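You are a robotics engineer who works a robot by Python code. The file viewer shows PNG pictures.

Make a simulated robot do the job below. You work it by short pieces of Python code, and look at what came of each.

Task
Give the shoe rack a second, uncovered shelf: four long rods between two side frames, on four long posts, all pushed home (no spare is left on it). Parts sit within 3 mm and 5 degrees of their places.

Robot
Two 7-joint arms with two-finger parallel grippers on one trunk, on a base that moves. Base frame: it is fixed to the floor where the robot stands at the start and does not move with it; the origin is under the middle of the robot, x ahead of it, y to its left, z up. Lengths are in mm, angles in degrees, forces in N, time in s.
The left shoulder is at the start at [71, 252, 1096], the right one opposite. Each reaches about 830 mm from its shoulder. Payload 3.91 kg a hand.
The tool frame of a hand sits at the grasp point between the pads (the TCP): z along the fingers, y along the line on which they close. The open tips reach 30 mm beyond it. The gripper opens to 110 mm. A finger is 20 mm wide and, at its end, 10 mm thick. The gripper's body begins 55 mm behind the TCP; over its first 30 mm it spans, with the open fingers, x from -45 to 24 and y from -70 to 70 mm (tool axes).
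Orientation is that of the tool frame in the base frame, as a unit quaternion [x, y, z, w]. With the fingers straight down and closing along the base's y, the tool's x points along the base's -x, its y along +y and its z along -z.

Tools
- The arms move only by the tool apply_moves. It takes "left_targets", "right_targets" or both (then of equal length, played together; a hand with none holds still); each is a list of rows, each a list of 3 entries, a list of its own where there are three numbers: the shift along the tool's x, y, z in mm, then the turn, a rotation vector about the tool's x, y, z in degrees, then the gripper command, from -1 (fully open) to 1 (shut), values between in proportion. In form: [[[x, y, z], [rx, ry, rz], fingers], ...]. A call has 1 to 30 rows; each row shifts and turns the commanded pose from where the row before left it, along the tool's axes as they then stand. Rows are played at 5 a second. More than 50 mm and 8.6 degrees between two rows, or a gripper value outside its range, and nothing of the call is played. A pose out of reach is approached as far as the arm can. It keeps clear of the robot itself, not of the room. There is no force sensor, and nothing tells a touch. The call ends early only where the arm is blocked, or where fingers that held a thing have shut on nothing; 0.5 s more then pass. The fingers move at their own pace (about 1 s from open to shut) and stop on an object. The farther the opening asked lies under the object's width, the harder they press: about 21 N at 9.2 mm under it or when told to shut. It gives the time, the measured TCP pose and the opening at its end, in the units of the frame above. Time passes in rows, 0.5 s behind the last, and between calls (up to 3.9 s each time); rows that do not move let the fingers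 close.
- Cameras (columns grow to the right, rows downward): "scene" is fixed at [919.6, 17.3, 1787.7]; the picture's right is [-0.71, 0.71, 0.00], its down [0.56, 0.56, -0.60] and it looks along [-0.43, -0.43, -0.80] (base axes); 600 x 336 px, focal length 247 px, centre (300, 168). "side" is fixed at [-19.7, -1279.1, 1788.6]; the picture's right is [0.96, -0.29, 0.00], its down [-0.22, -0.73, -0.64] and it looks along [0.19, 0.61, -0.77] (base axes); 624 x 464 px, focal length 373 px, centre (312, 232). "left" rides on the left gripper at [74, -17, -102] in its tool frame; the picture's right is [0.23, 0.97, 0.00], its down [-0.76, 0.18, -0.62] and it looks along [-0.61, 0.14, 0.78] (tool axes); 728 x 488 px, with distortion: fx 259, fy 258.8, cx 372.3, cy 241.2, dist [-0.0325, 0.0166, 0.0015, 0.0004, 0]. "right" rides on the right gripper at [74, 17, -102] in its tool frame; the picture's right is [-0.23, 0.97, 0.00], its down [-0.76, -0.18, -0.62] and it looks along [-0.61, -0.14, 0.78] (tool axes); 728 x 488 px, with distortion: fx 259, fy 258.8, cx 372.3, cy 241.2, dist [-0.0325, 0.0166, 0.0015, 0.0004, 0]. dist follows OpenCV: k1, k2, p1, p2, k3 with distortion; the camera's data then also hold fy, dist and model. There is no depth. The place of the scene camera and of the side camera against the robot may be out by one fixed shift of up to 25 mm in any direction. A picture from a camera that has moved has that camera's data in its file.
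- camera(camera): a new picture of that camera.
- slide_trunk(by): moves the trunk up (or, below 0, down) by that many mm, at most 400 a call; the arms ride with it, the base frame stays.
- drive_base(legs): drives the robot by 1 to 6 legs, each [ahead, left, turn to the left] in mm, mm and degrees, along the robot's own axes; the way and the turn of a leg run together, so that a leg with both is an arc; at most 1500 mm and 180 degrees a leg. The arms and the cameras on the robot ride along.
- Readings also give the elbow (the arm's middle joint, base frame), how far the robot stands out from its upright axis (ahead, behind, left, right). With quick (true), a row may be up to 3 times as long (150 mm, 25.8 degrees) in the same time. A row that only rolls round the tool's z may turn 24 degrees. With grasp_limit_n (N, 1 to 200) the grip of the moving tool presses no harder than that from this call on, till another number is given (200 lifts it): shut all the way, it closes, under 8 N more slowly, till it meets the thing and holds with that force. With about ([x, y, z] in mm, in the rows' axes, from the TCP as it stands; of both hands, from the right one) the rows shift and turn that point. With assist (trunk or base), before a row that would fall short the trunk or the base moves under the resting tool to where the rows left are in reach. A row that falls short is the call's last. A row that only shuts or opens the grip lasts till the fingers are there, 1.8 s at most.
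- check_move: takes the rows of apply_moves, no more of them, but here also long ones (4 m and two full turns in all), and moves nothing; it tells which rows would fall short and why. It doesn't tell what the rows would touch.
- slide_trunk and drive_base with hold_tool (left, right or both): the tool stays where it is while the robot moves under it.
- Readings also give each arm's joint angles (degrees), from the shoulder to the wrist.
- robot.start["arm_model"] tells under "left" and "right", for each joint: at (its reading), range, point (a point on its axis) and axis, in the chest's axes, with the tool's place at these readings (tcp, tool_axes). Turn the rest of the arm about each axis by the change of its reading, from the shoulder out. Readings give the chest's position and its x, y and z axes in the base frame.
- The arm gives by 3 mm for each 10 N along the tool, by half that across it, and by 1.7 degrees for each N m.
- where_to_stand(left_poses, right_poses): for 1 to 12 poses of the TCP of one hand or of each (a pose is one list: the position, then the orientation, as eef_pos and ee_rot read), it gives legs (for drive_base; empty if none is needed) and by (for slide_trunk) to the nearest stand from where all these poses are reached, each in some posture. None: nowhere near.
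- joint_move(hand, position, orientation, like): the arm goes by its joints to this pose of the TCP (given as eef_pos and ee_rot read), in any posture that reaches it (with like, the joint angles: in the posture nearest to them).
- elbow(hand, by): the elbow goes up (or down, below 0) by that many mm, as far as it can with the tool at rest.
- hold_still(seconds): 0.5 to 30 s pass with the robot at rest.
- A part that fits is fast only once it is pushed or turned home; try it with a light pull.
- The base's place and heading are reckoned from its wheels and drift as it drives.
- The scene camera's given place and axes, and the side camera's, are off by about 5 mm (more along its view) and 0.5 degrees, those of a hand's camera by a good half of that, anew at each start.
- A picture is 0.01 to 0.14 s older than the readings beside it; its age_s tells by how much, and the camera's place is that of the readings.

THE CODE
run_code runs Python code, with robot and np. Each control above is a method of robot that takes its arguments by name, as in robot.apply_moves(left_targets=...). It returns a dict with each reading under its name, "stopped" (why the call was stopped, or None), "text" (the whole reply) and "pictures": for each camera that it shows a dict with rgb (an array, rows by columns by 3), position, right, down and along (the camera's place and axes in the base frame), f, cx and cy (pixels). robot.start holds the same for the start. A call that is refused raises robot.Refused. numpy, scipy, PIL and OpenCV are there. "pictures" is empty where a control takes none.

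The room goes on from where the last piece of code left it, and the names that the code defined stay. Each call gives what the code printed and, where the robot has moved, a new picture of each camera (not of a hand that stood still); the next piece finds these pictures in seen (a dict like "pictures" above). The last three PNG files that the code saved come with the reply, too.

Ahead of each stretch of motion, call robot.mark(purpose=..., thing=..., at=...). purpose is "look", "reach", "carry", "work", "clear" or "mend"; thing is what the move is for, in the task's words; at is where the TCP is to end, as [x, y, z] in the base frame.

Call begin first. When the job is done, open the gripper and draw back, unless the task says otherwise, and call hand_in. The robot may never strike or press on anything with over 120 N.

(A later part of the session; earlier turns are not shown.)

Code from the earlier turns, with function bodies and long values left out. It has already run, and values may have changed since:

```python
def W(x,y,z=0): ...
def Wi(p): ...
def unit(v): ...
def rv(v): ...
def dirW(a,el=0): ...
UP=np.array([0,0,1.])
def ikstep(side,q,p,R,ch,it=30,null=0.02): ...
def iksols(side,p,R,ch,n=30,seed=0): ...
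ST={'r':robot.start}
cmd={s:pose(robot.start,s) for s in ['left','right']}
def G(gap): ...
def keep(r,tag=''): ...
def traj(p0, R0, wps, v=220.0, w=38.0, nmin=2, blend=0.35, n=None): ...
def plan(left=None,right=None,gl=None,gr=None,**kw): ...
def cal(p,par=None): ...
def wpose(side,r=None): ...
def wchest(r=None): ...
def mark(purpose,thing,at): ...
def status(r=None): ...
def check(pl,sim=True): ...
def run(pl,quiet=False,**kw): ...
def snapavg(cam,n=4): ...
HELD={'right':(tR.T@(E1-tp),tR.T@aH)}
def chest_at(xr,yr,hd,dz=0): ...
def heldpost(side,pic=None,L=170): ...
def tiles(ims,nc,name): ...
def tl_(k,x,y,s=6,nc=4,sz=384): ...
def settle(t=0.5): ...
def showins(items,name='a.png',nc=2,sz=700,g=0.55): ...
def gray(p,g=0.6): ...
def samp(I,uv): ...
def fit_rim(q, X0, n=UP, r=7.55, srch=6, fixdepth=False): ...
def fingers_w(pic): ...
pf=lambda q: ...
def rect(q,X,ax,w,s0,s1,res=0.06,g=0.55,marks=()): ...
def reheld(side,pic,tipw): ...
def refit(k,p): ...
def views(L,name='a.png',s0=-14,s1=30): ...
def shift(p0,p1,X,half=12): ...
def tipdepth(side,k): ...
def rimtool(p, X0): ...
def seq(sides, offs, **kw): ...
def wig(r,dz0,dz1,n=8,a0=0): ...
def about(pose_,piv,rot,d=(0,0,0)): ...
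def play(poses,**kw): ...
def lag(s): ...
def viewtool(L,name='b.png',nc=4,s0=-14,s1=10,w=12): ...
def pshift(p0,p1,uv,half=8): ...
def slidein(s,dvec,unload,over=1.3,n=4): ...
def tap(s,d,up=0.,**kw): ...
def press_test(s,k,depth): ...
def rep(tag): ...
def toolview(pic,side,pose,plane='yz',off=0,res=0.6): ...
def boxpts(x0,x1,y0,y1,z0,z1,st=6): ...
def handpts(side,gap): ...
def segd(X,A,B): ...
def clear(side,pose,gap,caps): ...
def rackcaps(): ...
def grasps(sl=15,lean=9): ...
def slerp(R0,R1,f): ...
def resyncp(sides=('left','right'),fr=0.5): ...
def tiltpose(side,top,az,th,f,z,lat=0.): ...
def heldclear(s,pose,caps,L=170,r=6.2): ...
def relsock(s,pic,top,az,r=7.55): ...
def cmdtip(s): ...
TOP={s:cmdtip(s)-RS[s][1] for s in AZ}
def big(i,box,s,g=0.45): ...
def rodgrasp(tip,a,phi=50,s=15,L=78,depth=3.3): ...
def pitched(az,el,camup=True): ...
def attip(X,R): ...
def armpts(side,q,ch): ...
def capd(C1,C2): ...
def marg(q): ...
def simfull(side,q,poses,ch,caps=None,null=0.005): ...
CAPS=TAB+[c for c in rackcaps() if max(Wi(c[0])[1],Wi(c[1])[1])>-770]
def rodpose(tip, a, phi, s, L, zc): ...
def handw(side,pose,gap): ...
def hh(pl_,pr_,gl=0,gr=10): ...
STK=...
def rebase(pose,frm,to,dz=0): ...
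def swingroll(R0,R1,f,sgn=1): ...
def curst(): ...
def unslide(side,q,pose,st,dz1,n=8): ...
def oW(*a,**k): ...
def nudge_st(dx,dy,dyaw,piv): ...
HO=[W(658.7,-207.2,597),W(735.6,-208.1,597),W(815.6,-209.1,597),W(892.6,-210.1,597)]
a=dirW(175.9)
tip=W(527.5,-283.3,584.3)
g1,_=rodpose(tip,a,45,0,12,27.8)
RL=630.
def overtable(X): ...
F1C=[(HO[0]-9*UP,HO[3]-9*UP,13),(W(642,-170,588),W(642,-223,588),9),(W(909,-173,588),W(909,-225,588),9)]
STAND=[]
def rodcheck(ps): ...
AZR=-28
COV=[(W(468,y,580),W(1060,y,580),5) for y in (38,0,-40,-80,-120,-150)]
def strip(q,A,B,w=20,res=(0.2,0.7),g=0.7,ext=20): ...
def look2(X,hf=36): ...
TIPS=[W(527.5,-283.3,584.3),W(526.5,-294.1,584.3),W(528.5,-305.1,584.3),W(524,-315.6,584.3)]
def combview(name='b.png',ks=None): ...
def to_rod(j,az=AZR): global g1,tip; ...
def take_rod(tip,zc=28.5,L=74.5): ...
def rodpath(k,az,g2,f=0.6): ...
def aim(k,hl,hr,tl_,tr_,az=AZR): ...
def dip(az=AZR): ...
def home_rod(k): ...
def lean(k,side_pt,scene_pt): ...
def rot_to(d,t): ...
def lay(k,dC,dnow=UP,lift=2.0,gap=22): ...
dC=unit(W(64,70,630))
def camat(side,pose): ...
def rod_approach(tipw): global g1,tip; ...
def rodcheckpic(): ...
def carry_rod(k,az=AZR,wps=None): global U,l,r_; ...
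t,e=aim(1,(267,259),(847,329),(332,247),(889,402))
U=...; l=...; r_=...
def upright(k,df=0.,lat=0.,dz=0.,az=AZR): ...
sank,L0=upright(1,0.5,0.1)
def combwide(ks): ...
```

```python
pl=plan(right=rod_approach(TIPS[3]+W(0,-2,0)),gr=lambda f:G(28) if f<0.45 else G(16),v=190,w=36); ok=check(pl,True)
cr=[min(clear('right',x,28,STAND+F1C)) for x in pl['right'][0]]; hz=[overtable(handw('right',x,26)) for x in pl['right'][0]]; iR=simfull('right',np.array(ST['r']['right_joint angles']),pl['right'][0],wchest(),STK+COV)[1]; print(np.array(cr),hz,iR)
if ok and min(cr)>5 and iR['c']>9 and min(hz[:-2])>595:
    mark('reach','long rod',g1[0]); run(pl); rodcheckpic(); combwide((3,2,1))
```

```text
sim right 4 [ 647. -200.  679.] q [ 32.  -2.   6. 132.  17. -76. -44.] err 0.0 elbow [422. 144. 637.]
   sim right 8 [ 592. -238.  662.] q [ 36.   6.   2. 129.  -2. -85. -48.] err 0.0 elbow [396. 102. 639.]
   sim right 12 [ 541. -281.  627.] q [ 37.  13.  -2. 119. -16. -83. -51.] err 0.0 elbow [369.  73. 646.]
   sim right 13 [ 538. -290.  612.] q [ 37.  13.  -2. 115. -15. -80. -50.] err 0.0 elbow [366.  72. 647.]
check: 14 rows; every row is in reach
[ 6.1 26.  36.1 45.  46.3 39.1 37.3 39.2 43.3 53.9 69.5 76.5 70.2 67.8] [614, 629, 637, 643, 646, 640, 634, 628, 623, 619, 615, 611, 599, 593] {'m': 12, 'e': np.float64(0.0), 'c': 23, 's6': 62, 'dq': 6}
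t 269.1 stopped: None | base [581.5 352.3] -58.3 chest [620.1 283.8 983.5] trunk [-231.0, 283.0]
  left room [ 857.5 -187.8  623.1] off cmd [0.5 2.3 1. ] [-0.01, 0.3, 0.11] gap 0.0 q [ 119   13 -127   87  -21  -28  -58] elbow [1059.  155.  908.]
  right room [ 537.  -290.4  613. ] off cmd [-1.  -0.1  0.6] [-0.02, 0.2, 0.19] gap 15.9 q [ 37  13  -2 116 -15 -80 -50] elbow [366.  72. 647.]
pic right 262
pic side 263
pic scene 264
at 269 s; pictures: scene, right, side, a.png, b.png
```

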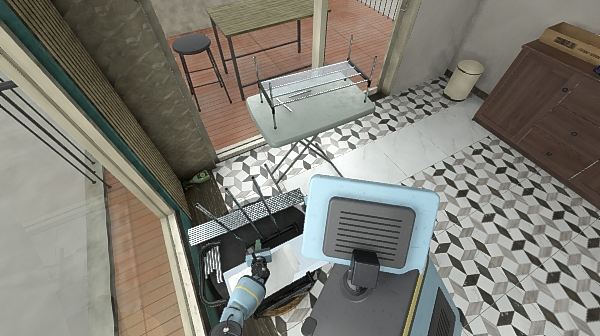

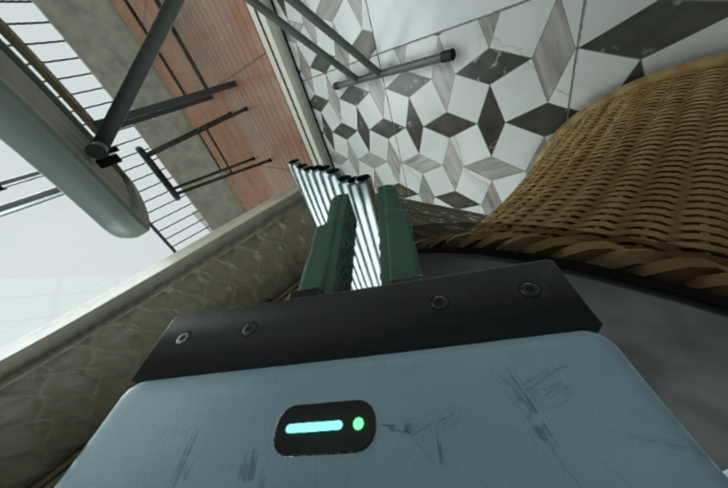

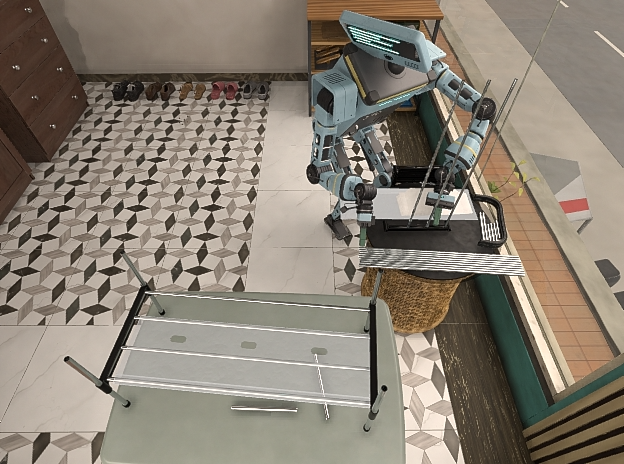

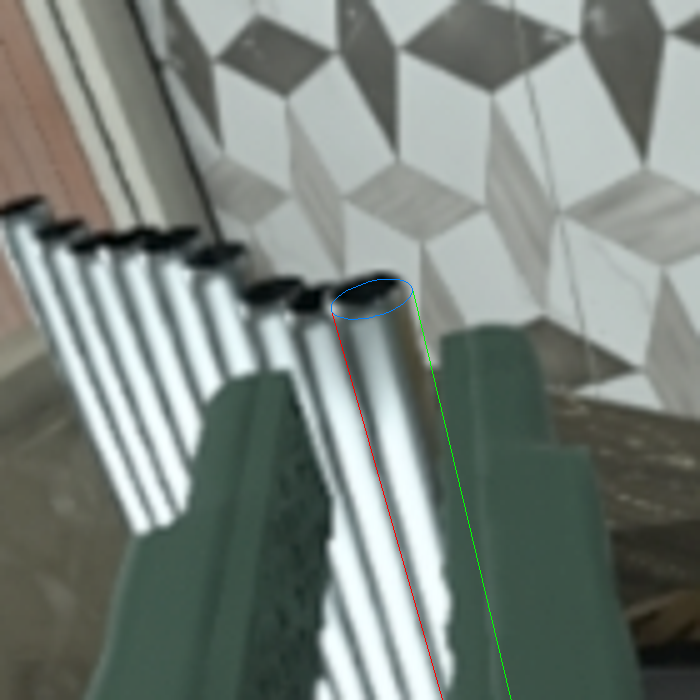

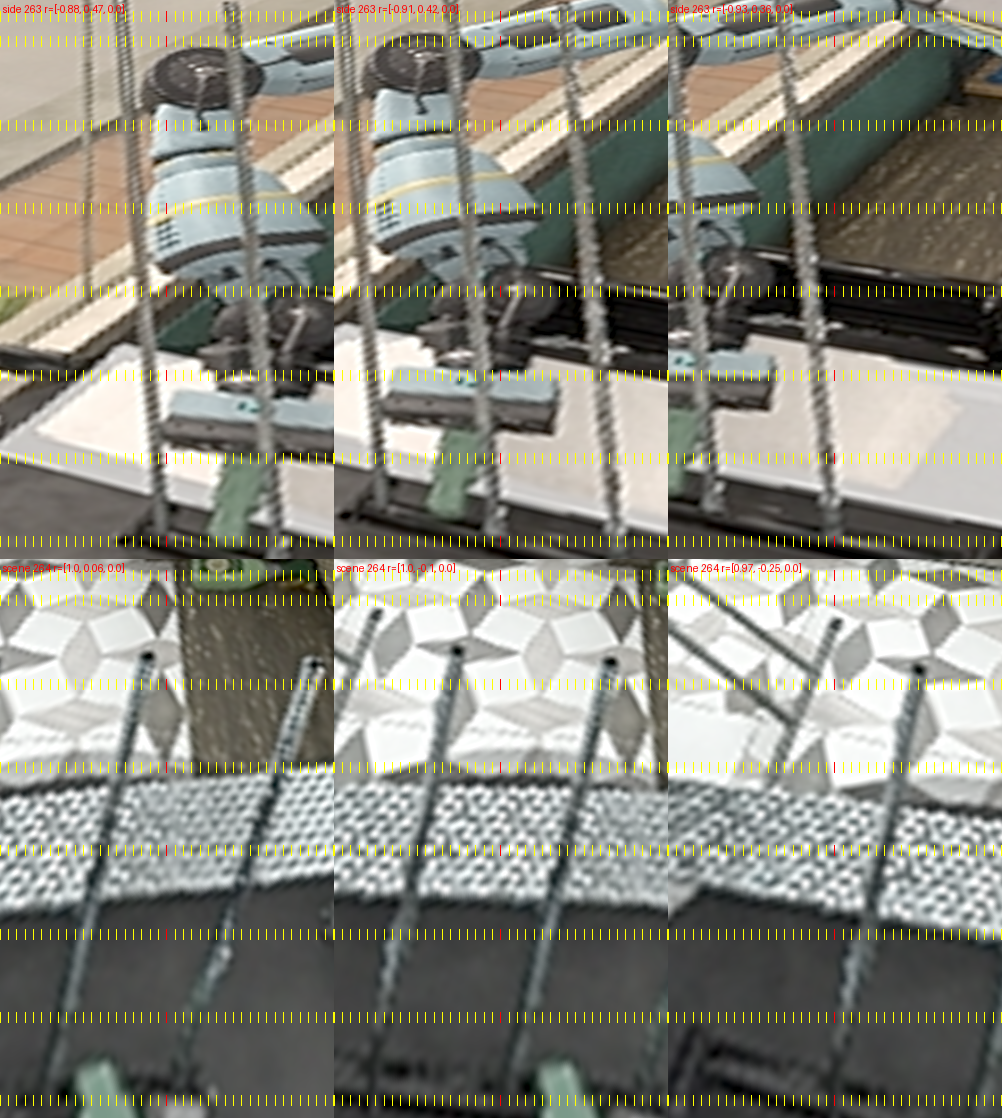

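```python
HO[0]=HO[1]+unit(HO[1]-(HO[3]+W(0.8,-0.3,0)))*77; print(Wi(HO[0]))
g2,H=rodpose(tip+97.3*a,a,40,22,74.5,16); HELD['right']=H
ps=traj(*cmd['right'],[g1,(g1[0]+97*a,g1[1]),g2],blend=0.01)+traj(*g2,rodpath(0,-32,g2),v=170,w=32)+traj(*tiltpose('right',HO[0],-32,20,0,0),[tiltpose('right',HO[0],-32,0,0,-12)])
q0=np.array(ST['r']['right_joint angles']); print(simfull('right',q0,ps,wchest(),STK+COV))
q1,e,el=ikstep('right',[39,30,-17,116,-9,-84,-29],*cmd['right'],wchest()); print(np.round(Wi(el)),simfull('right',q1,ps,wchest(),STK+COV))
```

```text
[ 660.4 -210.7  597. ]
(array([ 32. , -17.8,  23.6, 124.7,  40.8, -71.4, -56.1]), {'m': 5, 'e': np.float64(0.1), 'c': 15, 's6': 71, 'dq': 9})
[297.  13. 684.] (array([ 26.1,   1.6,  10.3, 124.7,  42.6, -56.8, -38.1]), {'m': 13, 'e': np.float64(0.1), 'c': 21, 's6': 57, 'dq': 9})
at 269 s; pictures: none, as the robot has not moved
```

```python
mark('reach','long rod',g1[0]); keep(robot.elbow(hand='right',by=32)); status()
take_rod(tip+W(-0.3,-0.7,0),zc=28.2); carry_rod(0,az=-32)
```

```text
t 270.1 stopped: None | base [581.5 352.3] -58.3 chest [620.2 283.7 983.4] trunk [-231.0, 283.0]
  left room [ 857.2 -187.6  622.8] off cmd [0.2 2.4 0.7] [0.05, 0.31, -0.03] gap 0.0 q [ 119   13 -127   87  -21  -28  -58] elbow [1059.  155.  908.]
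  right room [ 537.  -290.3  612.8] off cmd [-1.   0.1  0.3] [-0.17, 0.36, 0.14] gap 15.9 q [ 39  27 -13 116  -9 -83 -35] elbow [311.  27. 675.]
check: 2 rows; every row is in reach
t 271.6 stopped: None | base [581.5 352.3] -58.3 chest [620.1 283.8 983.4] trunk [-231.0, 283.0]
  left room [ 857.2 -187.6  623. ] off cmd [0.2 2.4 0.9] [0.01, 0.32, 0.08] gap 0.0 q [ 119   13 -127   87  -21  -28  -58] elbow [1059.  155.  908.]
  right room [ 536.8 -299.7  605. ] off cmd [-0.3 -0.4  0.7] [-0.09, 0.2, 0.28] gap 9.2 q [ 40  27 -13 113  -9 -81 -35] elbow [314.  25. 673.]
check: 5 rows; every row is in reach
check: 4 rows; every row is in reach
t 275.3 stopped: None | base [581.5 352.3] -58.3 chest [620.2 283.7 983.4] trunk [-231.0, 283.0]
  left room [ 857.2 -187.6  622.9] off cmd [0.2 2.4 0.8] [0.01, 0.32, 0.08] gap 0.0 q [ 119   13 -127   87  -21  -28  -58] elbow [1059.  155.  908.]
  right room [ 508.2 -308.4  597.2] off cmd [ 0.6 -1.2  1.6] [-0.06, 0.11, -0.1] gap 9.0 q [  49   25  -18  102  -18 -101  -35] elbow [352. -13. 683.]
check: 14 rows; every row is in reach
hand z, rod z, hand clr, left clr, rod-rod, top
[[ 603  623  641  659  671  648  648  656  662  667  672  678  671  659]
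 [ 600  620  636  651  662  671  673  664  635  625  626  627  618  606]
 [  83   87   89   95  105  112  106   98   88   77   75   71   49   41]
 [ 118  122  141  165  174  187  203  214  218  203  185  159  139  133]
 [ 113  112  111  110  111  112  113  111  105   97   87   75   61   55]
 [1045 1046 1044 1035 1021 1002  978  954  929  904  876  845  832  842]
 [-355 -350 -346 -343 -341 -340 -339 -337 -333 -327 -321 -316 -318 -324]
 [ 623  693  762  829  894  957 1015 1066 1111 1149 1181 1207 1210 1198]]
{'m': 12, 'e': np.float64(0.0), 'c': 25, 's6': 88, 'dq': 4}
t 278.5 stopped: None | base [581.6 352.2] -58.3 chest [620.1 283.8 983.8] trunk [-231.0, 283.0]
  left room [ 857.3 -187.7  622.9] off cmd [0.3 2.4 0.7] [0.0, 0.3, 0.09] gap 0.0 q [ 119   13 -127   87  -21  -28  -58] elbow [1059.  155.  908.]
  right room [ 671.5 -217.8  686.7] off cmd [ 0.8 -0.7 -0. ] [0.12, 0.19, 0.42] gap 8.9 q [ 42  -2   7 125  22 -87 -26] elbow [448.  94. 644.]
pic left 265
pic right 266
at 279 s; pictures: scene, right, side, a.png
```

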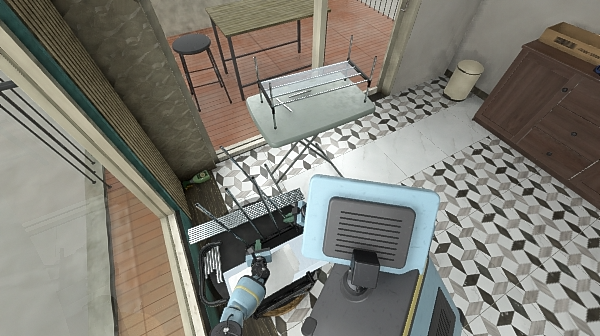

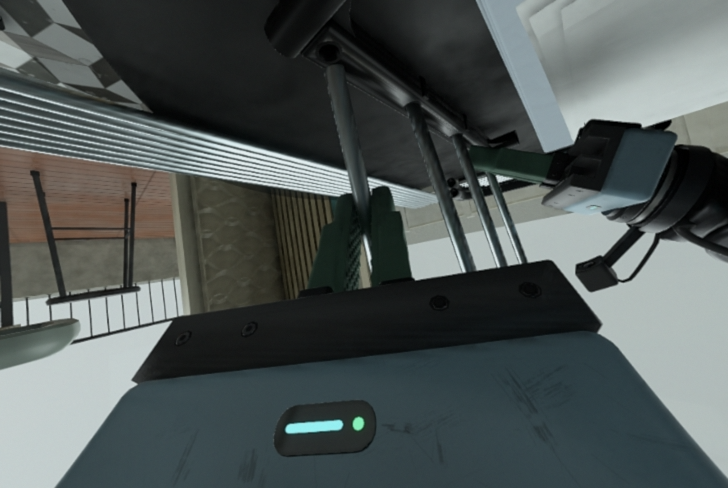

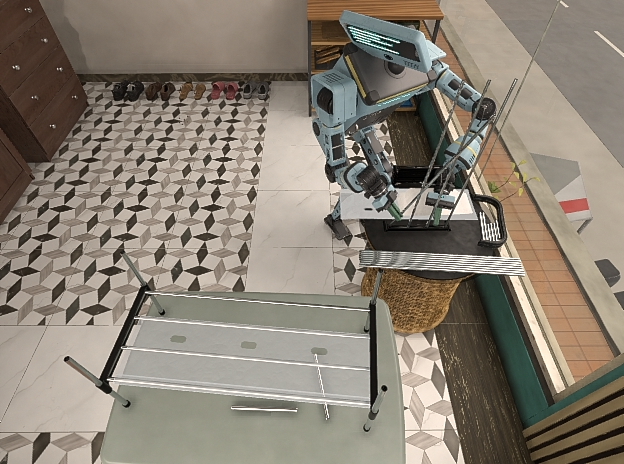

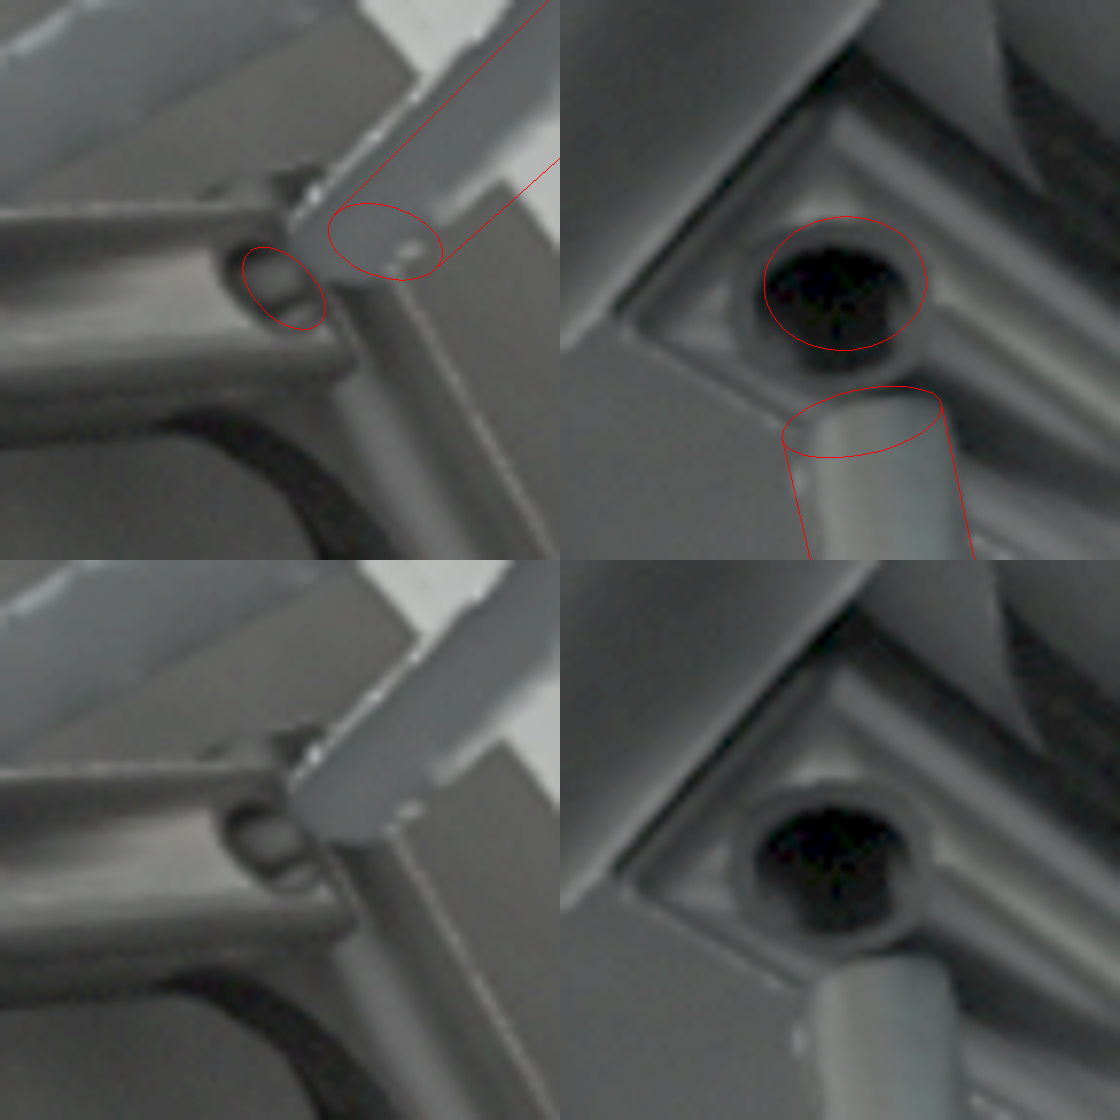

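```python
t,e=aim(0,(270,285),(832,311.5),(347,247),(865,429),az=-32)
if e<1.0 and abs(t[2]-8.5)<2.5:
    dip(-32); l,r_,U=look2(HO[0])
```

```text
[ 661.  -212.1  596.7] [0.7, 0.7] [ 661.5 -211.6  605. ] [0.5, 0.5] f,lat,z [0.17, -0.72, 8.31] model tip [ 659.7 -210.5  606.9]
t 280.3 stopped: None | base [581.5 352.3] -58.3 chest [620.  283.9 983.8] trunk [-231.0, 283.0]
  left room [ 857.3 -187.6  622.9] off cmd [0.3 2.4 0.8] [0.04, 0.25, 0.11] gap 0.0 q [ 119   13 -127   87  -21  -28  -58] elbow [1059.  155.  908.]
  right room [ 669.3 -216.7  677.4] off cmd [ 0.1  0.3 -0.6] [0.06, 0.3, -0.08] gap 8.9 q [ 40  -2   7 124  23 -85 -27] elbow [445.  99. 640.]
pic left 267
pic right 268
at 280 s; pictures: scene, right, side, a.png
```

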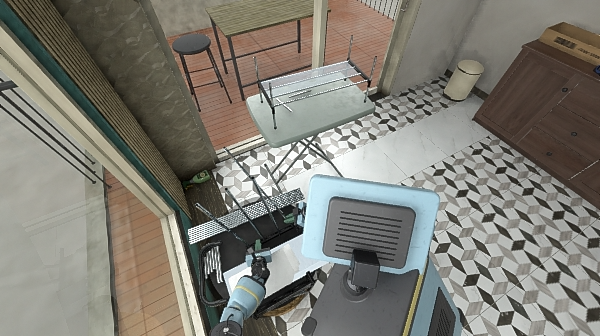

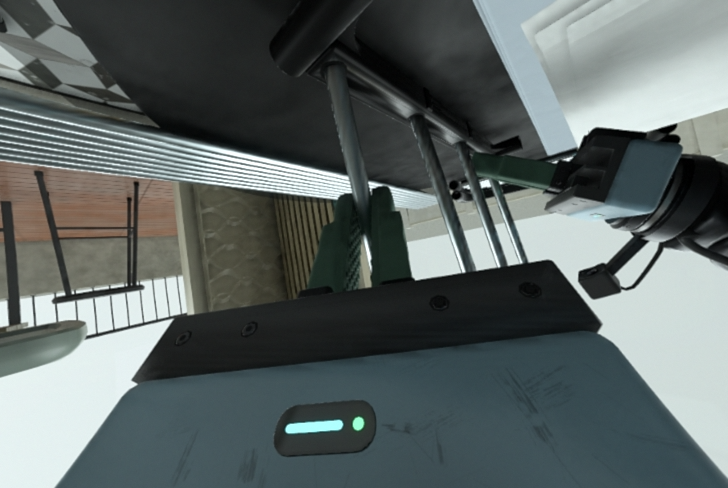

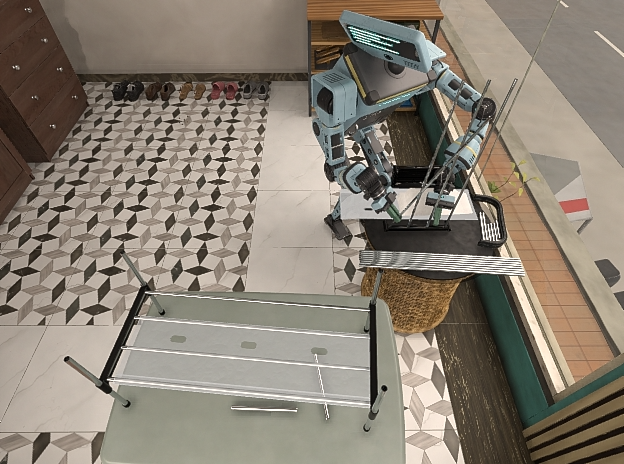

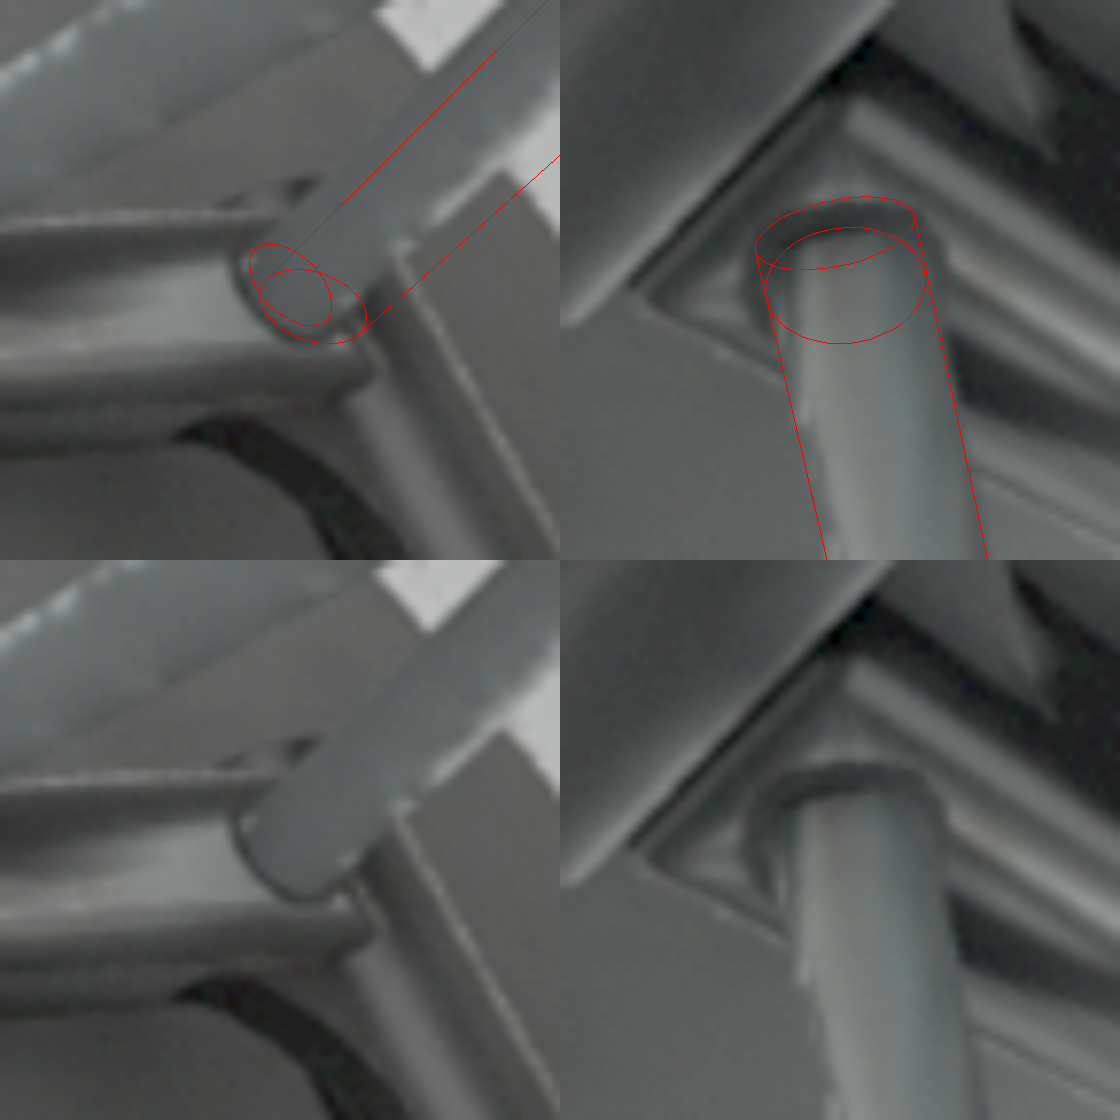

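```python
sank,L0=upright(0,0.5,0.4,az=-32)
dC0=unit(W(70,-64,630))
if sank>5.5:
    lay(0,unit(W(60,-54,630)),dnow=unit(UP+0.017*dirW(-32)),lift=L0-0.3); settle(1.0); STAND.append((HO[0]-6*UP,HO[0]-6*UP+624*dC0,5))
combwide((3,2,1,0))
```

```text
t 281.9 stopped: None | base [581.6 352.2] -58.3 chest [620.  283.8 983.8] trunk [-231.0, 283.0]
  left room [ 857.4 -187.7  622.9] off cmd [0.4 2.4 0.7] [0.0, 0.3, 0.09] gap 0.0 q [ 119   13 -127   87  -21  -28  -58] elbow [1059.  155.  908.]
  right room [ 646.8 -204.6  672. ] off cmd [-0.6 -0.7 -0.5] [-0.02, 0.28, 0.14] gap 8.9 q [ 28  -2  13 126  41 -62 -40] elbow [408. 162. 644.]
pic right 269
lag 0.16218840732210538
lag 4.467637488430796 sank 6.032362511569204
pic right 270
[608, 615, 620, 623] 137
t 284.6 stopped: None | base [581.5 352.3] -58.3 chest [619.4 286.2 985.3] trunk [-231.0, 283.0]
  left room [ 857.  -186.7  623.5] off cmd [0.  3.3 1.4] [0.0, 0.3, 0.09] gap 0.0 q [ 119   13 -127   87  -21  -28  -58] elbow [1059.  155.  908.]
  right room [ 652.6 -207.8  666.1] off cmd [-0.8  1.8 -1.1] [0.23, 0.16, 0.05] gap 21.9 q [ 32  -2  12 125  35 -70 -35] elbow [419. 148. 639.]
pic side 271
pic scene 272
at 286 s; pictures: scene, right, side, a.png, b.png
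```

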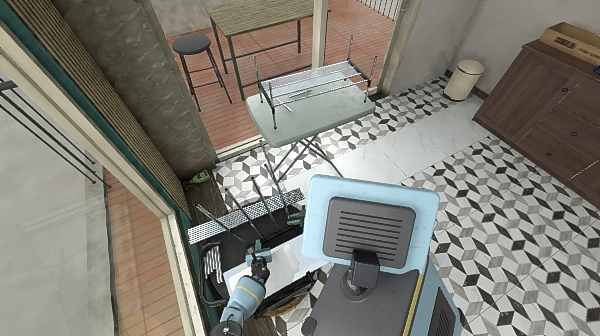

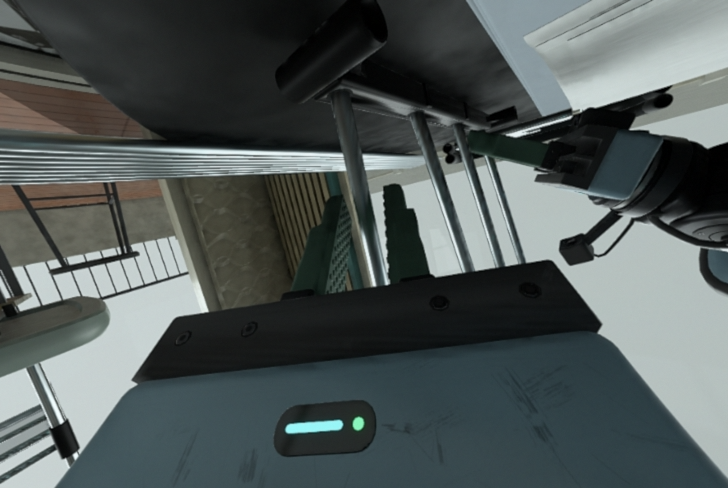

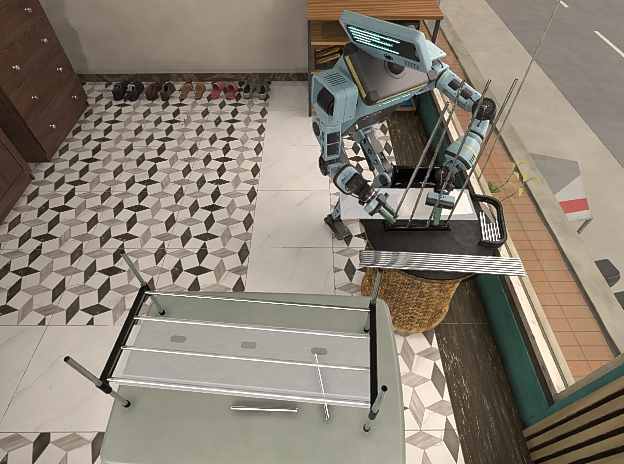

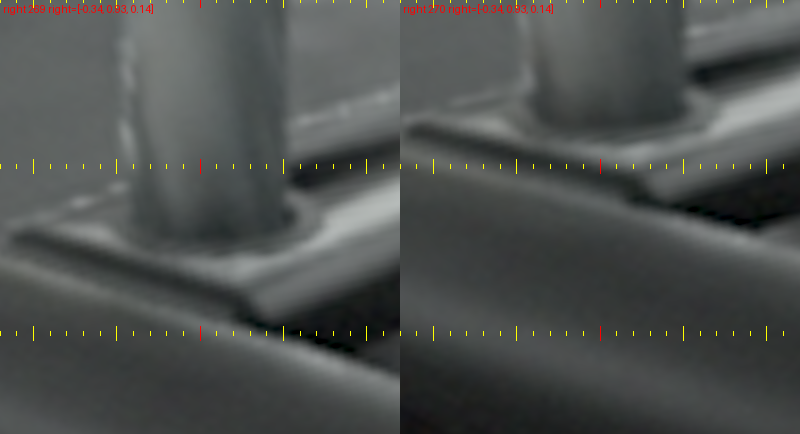

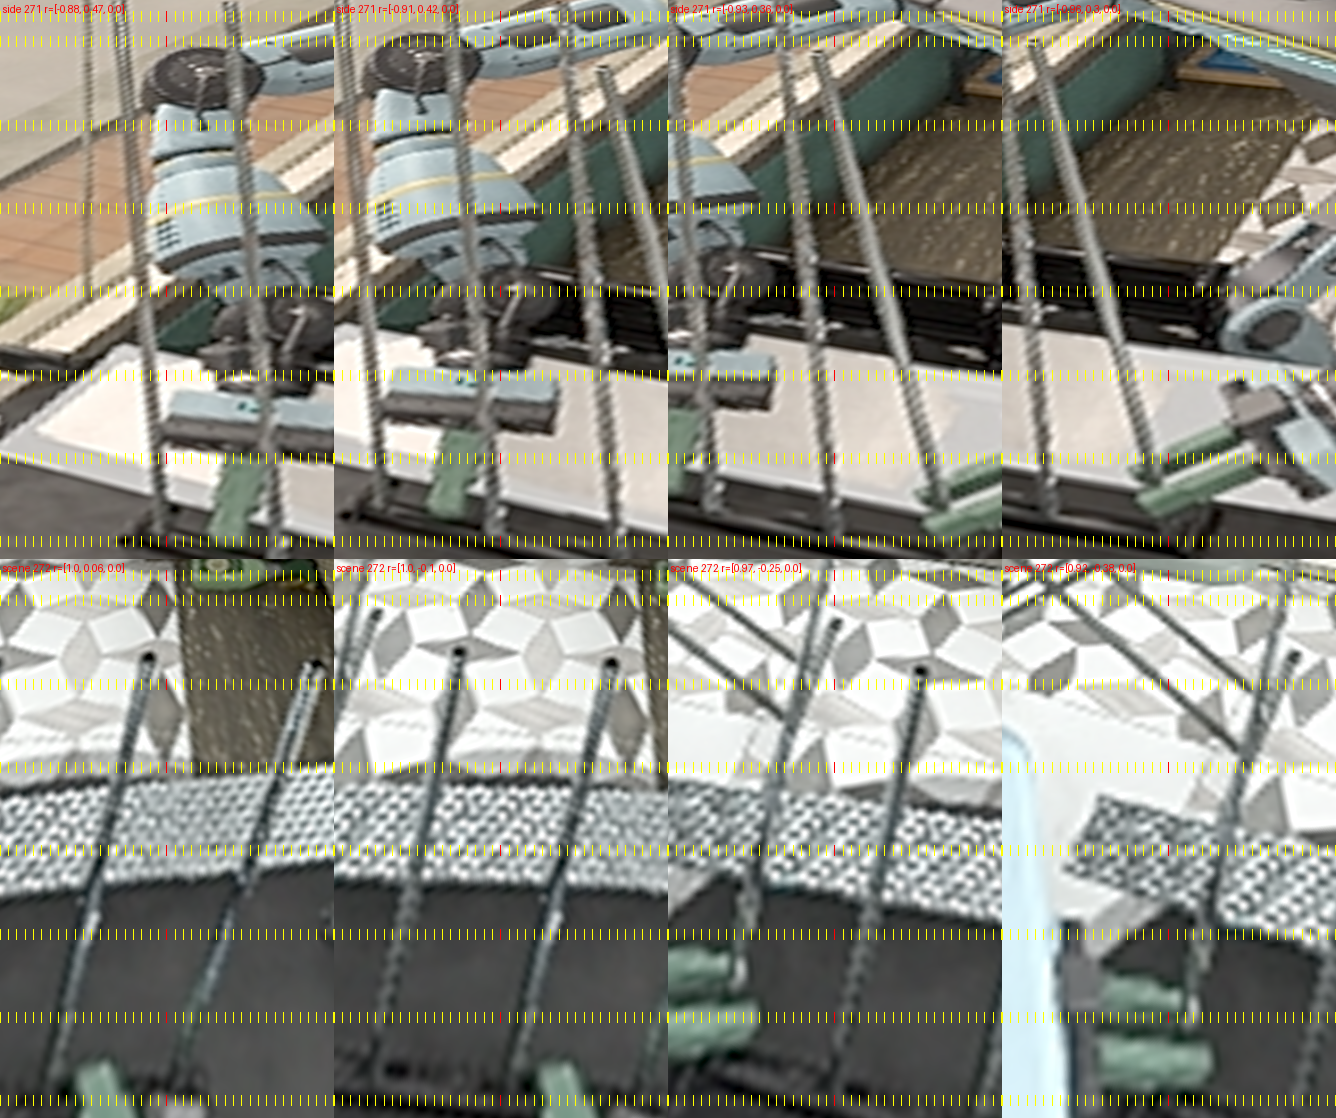

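```python
D=[None]*4
D[3]=lean(3,(-25,610),(89,523)); D[2]=lean(2,(-28,610),(67,524)); D[1]=lean(1,(-30,610),(51.5,514)); D[0]=lean(0,(-81,598),(72,600))
STAND[:]=[(HO[k]-13*UP,HO[k]-13*UP+630*D[k],5) for k in range(4)]
c=cmd['left']; wl=[(c[0]+c[1]@np.array([4,0,-60]),c[1]),(W(880,-75,800),pitched(-85,-25))]
c=cmd['right']; wr=[(c[0]+c[1]@np.array([-5,0,-50]),c[1]),(W(545,-205,790),pitched(-40,-15,False))]
pl=plan(left=wl,right=wr,gl=lambda f:1 if f<0.5 else G(40),gr=G(30),v=150); ok=check(pl,True); n=len(pl['left'][0])
cl=[min(clear('left',x,0 if i<n*0.5 else 40,STAND+STK)) for i,x in enumerate(pl['left'][0])]; cr=[min(clear('right',x,28,STAND+F1C)) for x in pl['right'][0]]; print(np.array(cl),np.array(cr))
qL,iL=simfull('left',np.array(ST['r']['left_joint angles']),pl['left'][0],wchest(),STK); qR,iR=simfull('right',np.array(ST['r']['right_joint angles']),pl['right'][0],wchest(),STK+COV); print(iL,iR)
NX=(45,-150,-10,-80); mid=(130,290,-35)
def drivecheck(stations,poses,qs,caps,dz):
    st0=stations[0]
    for A,B in zip(stations[:-1],stations[1:]):
        out=[]
        t=np.radians(B[2]-A[2]); ch_=np.array(B[:2])-A[:2]
        for f in np.linspace(0,1,9):
            k=np.sin(t*f/2)/np.sin(t/2) if abs(t)>1e-6 else f; an=t*(f-1)/2; xy=np.array(A[:2])+k*np.array([[np.cos(an),-np.sin(an)],[np.sin(an),np.cos(an)]])@ch_; st=(*xy,A[2]+f*(B[2]-A[2]))
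            out.append([*np.round(xy)]+[min(clear(s,rebase(poses[s],st0,st),30,caps)) for s in poses]+[capd(armpts(s,qs[s],chest_at(*st,dz)),caps) for s in poses])
        print(np.round(out).astype(int).T)
drivecheck([curst(),mid,NX[:3]],{'left':wl[-1],'right':wr[-1]},{'left':qL,'right':qR},STAND+STK+COV+CAPS,-130)
```

```text
lean at top [ 73.8  77.  630. ]
lean at top [ 65.9  67.  630. ]
lean at top [ 64.   70.3 630. ]
lean at top [ 69.8 -47.1 630. ]
   sim left 3 [ 873. -126.  687.] q [ 130.   22. -130.  109.  -13.  -41.  -63.] err 0.0 elbow [1096.  188.  967.]
   sim left 6 [878. -92. 762.] q [ 139.   24. -129.  124.    1.  -58.  -65.] err 0.0 elbow [1102.  200. 1021.]
   sim left 8 [880. -75. 800.] q [ 144.   24. -126.  131.    8.  -66.  -65.] err 0.0 elbow [1101.  207. 1045.]
   sim right 3 [ 603. -192.  715.] q [ 28.   0.  19. 136.  42. -74. -32.] err 0.0 elbow [391. 157. 640.]
   sim right 6 [ 564. -201.  765.] q [ 28.   1.  27. 141.  49. -72. -31.] err 0.0 elbow [380. 153. 641.]
   sim right 8 [ 545. -205.  790.] q [ 28.   2.  31. 143.  52. -71. -30.] err 0.0 elbow [376. 148. 641.]
check: 9 rows; every row is in reach
[18.  28.  30.2 42.5 49.4 50.2 60.  70.  73.8] [ 7.4 14.8 28.6 39.6 50.3 62.1 75.1 88.8 95.8]
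{'m': 13, 'e': np.float64(0.0), 'c': 39, 's6': 29, 'dq': 7} {'m': 1, 'e': np.float64(0.0), 'c': 30, 's6': 70, 'dq': 4}
[[582 524 467 410 353 296 240 185 130]
 [352 355 354 351 344 335 323 308 290]
 [ 75  91 108 107 106 108 117 130 153]
 [ 95 124 143 160 181 197 205 217 232]
 [149 151 154 155 160 174 196 224 256]
 [ 83 105 133 164 197 231 265 298 330]]
[[ 130  109   91   76   63   54   48   45   45]
 [ 290  238  184  130   75   19  -37  -94 -150]
 [ 153  165  179  166  146  126  107   91   78]
 [ 232  244  257  214  172  131   92   58   32]
 [ 256  258  249  244  243  244  244  245  236]
 [ 330  330  299  251  204  160  118   80   30]]
at 286 s; pictures: scene, side
```

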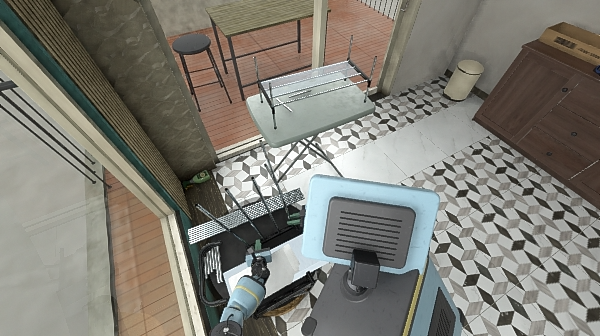

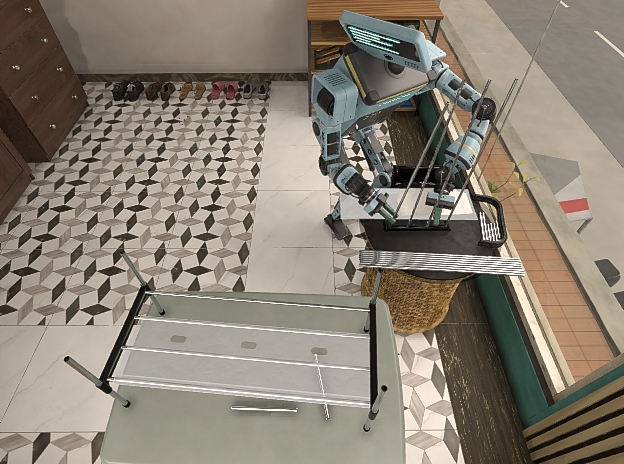

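```python
def gframe(s,u0,w0):
    # frame axes (u,v,w as columns; v is set per side) and origin (near sleeve's axis, at the rods' level) in the tool
    sr=np.radians(s); u=np.array([np.sin(sr),0,np.cos(sr)]); w=np.array([np.cos(sr),0,-np.sin(sr)])
    return np.array([0,0,30.])-u0*u-w0*w,np.c_[u,np.cross(w,u),w]
FH={'left':gframe(23,63,1.6),'right':gframe(30,54,1.0)}
UH=[16,93,173,250]
def faxes(u,w): u=unit(u); w=unit(w-u*(w@u)); return np.c_[u,np.cross(w,u),w]
def fpose(side,X,A,loc):
    # tool pose that puts the frame point loc at X, with the frame's axes A
    o,B=FH[side]; R=A@B.T; return (X-R@(o+B@np.array(loc,float)),R)
def capaxes(yaw,pitch,th):
    u=dirW(yaw)*np.cos(np.radians(pitch))+UP*np.sin(np.radians(pitch)); A=faxes(u,-UP); return rv(-u*th)@A
TP=[x[1] for x in STAND]; print([np.round(Wi(x)) for x in TP],Wi(capaxes(0,0,20)[:,2]))
PS={'stack':('left',fpose('left',W(718,80,663),faxes(dirW(0),UP),[0,0,0])),'cap0':('left',fpose('left',TP[0]+40*UP,capaxes(0,2,0),[16,0,8.75])),
    'cap3':('left',fpose('left',TP[3],capaxes(7,2,15),[250,0,8.75])),'capP':('left',fpose('left',HO[0]+605*UP,capaxes(0,0,0),[16,0,8.75])),
    'cam':('right',(W(760,-365,1130),pitched(25,20,False))),'F1':('right',fpose('right',HO[0],faxes(dirW(0),UP),[16,0,8.75]))}
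for st in [(45,-150,-10,-80),(45,-130,-5,-80),(80,-150,0,-80),(100,-180,5,-60),(120,-130,0,-60)]:
    ch=chest_at(*st); print(st)
    for k,(s,(p,R)) in PS.items():
        So=[(x[0],x[1],x[2],capd(armpts(s,x[1],ch),CAPS+COV)) for x in iksols(s,p,R,ch,20)]; So=[x for x in So if x[3]>20 and x[1][1]<85]
        print('   ',k,*[v for x in So[:2] for v in (round(x[0]),np.round(x[1]),np.round(Wi(x[2])),round(x[3]))])
```

```text
[array([ 730., -259., 1208.]), array([ 801., -141., 1207.]), array([ 880., -143., 1207.]), array([ 964., -134., 1205.])] [ 0.  -0.3 -0.9]
(45, -150, -10, -80)
    stack 52 [  57.   39.  -36.   92.  -13.  -44. -115.] [326. 256. 778.] 116 51 [  54.   36.  -30.   92.  -12.  -43. -121.] [316. 243. 762.] 116
    cap0 29 [141.   6. -86.  73. -10. -76.  86.] [ 490.   32. 1108.] 443 3 [ 106.  -20.  -23.   73.  125.   50. -137.] [448. -89. 942.] 302
    cap3 27 [128.  16. -77.  86. -22. -88.  92.] [ 505.   88. 1042.] 401 12 [  96.  -11.  -24.   86.  120.   57. -123.] [451. -44. 885.] 246
    capP 28 [123.  14. -69. 100. -23. -87.  69.] [ 506.   76. 1014.] 375 23 [138.  17. -87. 100. -10. -92.  84.] [ 498.   95. 1091.] 435
    cam 51 [110.  28. -56.  84.  -5. -13.  72.] [ 356. -595.  951.] 102 14 [118.  31. -71.  84. 150.  16. -73.] [ 352. -611.  991.] 103
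    F1 19 [  65.   -4.  -54.   67.  -28.  -47. -119.] [ 266. -400.  738.] 74 15 [ 60.  -8. -44.  67. 148.  43.  53.] [ 248. -375.  730.] 75
(45, -130, -5, -80)
    stack 52 [  62.   30.  -39.   87.  -14.  -43. -120.] [320. 248. 763.] 116 49 [  61.   28.  -36.   87.  -14.  -43. -123.] [315. 241. 756.] 116
    cap0 17 [140.  -6. -85.  60. -12. -70.  88.] [ 460.   20. 1104.] 445 0 [ 160.  -10. -119.   60. -164.   69.  -70.] [ 418.    4. 1188.] 446
    cap3 27 [128.   4. -77.  75. -24. -84.  94.] [ 483.   81. 1042.] 403 13 [106. -10. -40.  75. -54. -66.  71.] [457.  11. 931.] 291
    capP 27 [137.   7. -86.  91. -11. -88.  85.] [ 477.   93. 1088.] 437 1 [ 165.    0. -119.   91. -163.   86.  -64.] [ 412.   65. 1221.] 479
    cam 54 [108.  39. -55.  90.  -5. -14.  75.] [ 358. -599.  953.] 99 13 [117.  42. -70.  90. 151.  16. -72.] [ 353. -613.  992.] 102
    F1 28 [  62.    5.  -51.   76.  -26.  -50. -119.] [ 272. -408.  728.] 74 17 [  53.   -6.  -32.   76.  -32.  -42. -137.] [ 233. -351.  711.] 74
(80, -150, 0, -80)
    stack 50 [  62.   29.  -42.   90.  -13.  -44. -122.] [318. 245. 758.] 116 46 [  60.   27.  -38.   90.  -13.  -43. -126.] [311. 235. 749.] 116
    cap0 15 [141.  -8. -84.  67. -11. -74.  87.] [ 478.   28. 1107.] 445 0 [ 162.  -11. -116.   67. -164.   73.  -69.] [ 429.    9. 1200.] 445
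    cap3 25 [129.   2. -77.  81. -23. -87.  93.] [ 497.   86. 1044.] 403 7 [101. -16. -38.  81. -56. -64.  65.] [462.  -5. 911.] 271
    capP 24 [137.   4. -85.  95. -11. -91.  84.] [ 491.   94. 1090.] 437 2 [ 168.   -2. -117.   95. -162.   88.  -62.] [ 418.   63. 1233.] 477
    cam 39 [107.  50. -57. 105. -10. -23.  84.] [ 389. -642.  961.] 64 8 [  88.   35.  -26.  105. -156.   26. -150.] [ 405. -580.  869.] 73
    F1 33 [  55.   10.  -50.   87.  -30.  -56. -117.] [ 295. -435.  713.] 74 18 [ 48.   2. -38.  87. 146.  51.  52.] [ 261. -397.  699.] 75
(100, -180, 5, -60)
    stack 49 [  61.   27.  -44.   86.  -13.  -38. -123.] [305. 222. 774.] 116 43 [  59.   24.  -39.   86.  -12.  -37. -129.] [299. 210. 764.] 116
    cap0 15 [136.  -8. -82.  72. -14. -75.  87.] [ 482.   29. 1109.] 445 1 [ 163.  -13. -118.   72. -163.   74.  -63.] [ 423.    1. 1227.] 445
    cap3 24 [124.   1. -76.  85. -25. -86.  93.] [ 493.   85. 1044.] 406 0 [ 160.   -4. -121.   85. -164.   89.  -47.] [ 438.   51. 1219.] 478
    capP 25 [133.   3. -84.  99. -14. -90.  84.] [ 489.   94. 1090.] 438 1 [ 168.   -4. -117.   99. -163.   89.  -58.] [ 413.   52. 1253.] 479
    cam 29 [103.  58. -58. 115. -16. -31.  91.] [ 416. -675.  980.] 48 2 [ 81. -21.  26. 115.  35. -65. -43.] [ 442. -298.  840.] 241
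    F1 33 [  50.   10.  -49.   88.  -35.  -59. -111.] [ 315. -451.  724.] 74 23 [ 44.   4. -38.  88. 141.  53.  59.] [ 280. -420.  712.] 75
(120, -130, 0, -60)
    stack 49 [  53.   26.  -38.   95.  -19.  -45. -123.] [322. 251. 754.] 116 49 [  53.   26.  -38.   95.  -19.  -45. -123.] [322. 251. 754.] 116
    cap0 14 [139.  -9. -84.  73. -12. -81.  86.] [ 514.   40. 1120.] 445 1 [ 162.  -13. -114.   73. -163.   80.  -69.] [ 462.   22. 1221.] 445
    cap3 21 [126.   1. -79.  87. -24. -94.  92.] [ 534.   97. 1055.] 415 0 [ 159.   -4. -117.   87. -164.   97.  -52.] [ 480.   72. 1214.] 476
    capP 17 [136.   1. -86.  99. -12. -98.  84.] [ 528.   95. 1104.] 446 1 [ 164.   -4. -112.   99. -163.   97.  -65.] [ 464.   72. 1238.] 476
    cam 31 [100.  57. -55. 113. -14. -25.  89.] [ 391. -649.  971.] 64 8 [  79.   39.  -21.  113. -156.   27. -149.] [ 408. -583.  869.] 71
    F1 36 [  47.   13.  -49.   92.  -33.  -55. -116.] [ 294. -433.  720.] 74 20 [  35.   -3.  -27.   92.  -37.  -43. -138.] [ 234. -354.  706.] 74
at 286 s; pictures: none, as the robot has not moved
```

```python
NX=(60,-138,-6,-80)
c=cmd['right']; wr=[(c[0]+c[1]@np.array([-5,0,-50]),c[1]),(W(565,-195,800),pitched(-30,-10,False))]
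pl=plan(left=wl,right=wr,gl=lambda f:1 if f<0.5 else G(40),gr=G(30),v=150); ok=check(pl,False)
cr=[min(clear('right',x,28,STAND+F1C)) for x in pl['right'][0]]; print(np.array(cr))
qR,iR=simfull('right',np.array(ST['r']['right_joint angles']),pl['right'][0],wchest(),STK+COV); print(iR)
drivecheck([curst(),mid,NX[:3]],{'left':wl[-1],'right':wr[-1]},{'left':qL,'right':qR},STAND+STK+COV+CAPS,-130)
if ok and min(cr)>5:
    mark('clear','long rods',wr[-1][0]); run(pl,grasp_limit_n=200); lpre,rpre=snapavg('left',2),snapavg('right',2); combwide((3,2,1,0))
```

```text
check: 9 rows; every row is in reach
[ 7.4 14.4 28.  38.  47.6 57.8 68.2 78.9 84.3]
{'m': 5, 'e': np.float64(0.0), 'c': 30, 's6': 70, 'dq': 5}
[[582 524 467 410 353 296 240 185 130]
 [352 355 354 351 344 335 323 308 290]
 [ 75  91 108 107 106 108 117 130 153]
 [ 84 113 138 153 174 197 208 218 231]
 [149 151 154 155 160 174 196 224 256]
 [ 83 107 135 165 198 232 265 296 328]]
[[ 130  109   92   78   68   61   57   57   60]
 [ 290  239  187  134   80   26  -29  -83 -138]
 [ 153  161  170  174  156  138  120  103   86]
 [ 231  236  246  232  192  152  114   80   51]
 [ 256  259  251  246  243  243  243  244  244]
 [ 328  324  289  243  200  159  120   85   40]]
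t 287.9 stopped: None | base [581.6 352.2] -58.3 chest [620.8 286.3 988.4] trunk [-231.0, 283.0]
  left room [880.6 -73.5 801.7] off cmd [0.6 1.5 1.7] [-0.06, 0.2, -0.02] gap 40.1 q [ 142   26 -124  131    8  -67  -67] elbow [1105.  212. 1036.]
  right room [ 565.6 -194.3  800.6] off cmd [0.6 0.7 0.6] [0.12, 0.06, -0.09] gap 30.0 q [ 29   4  31 139  65 -71 -37] elbow [374. 140. 645.]
pic left 273
pic right 274
pic side 275
pic scene 276
at 288 s; pictures: scene, right, left, side, b.png
```

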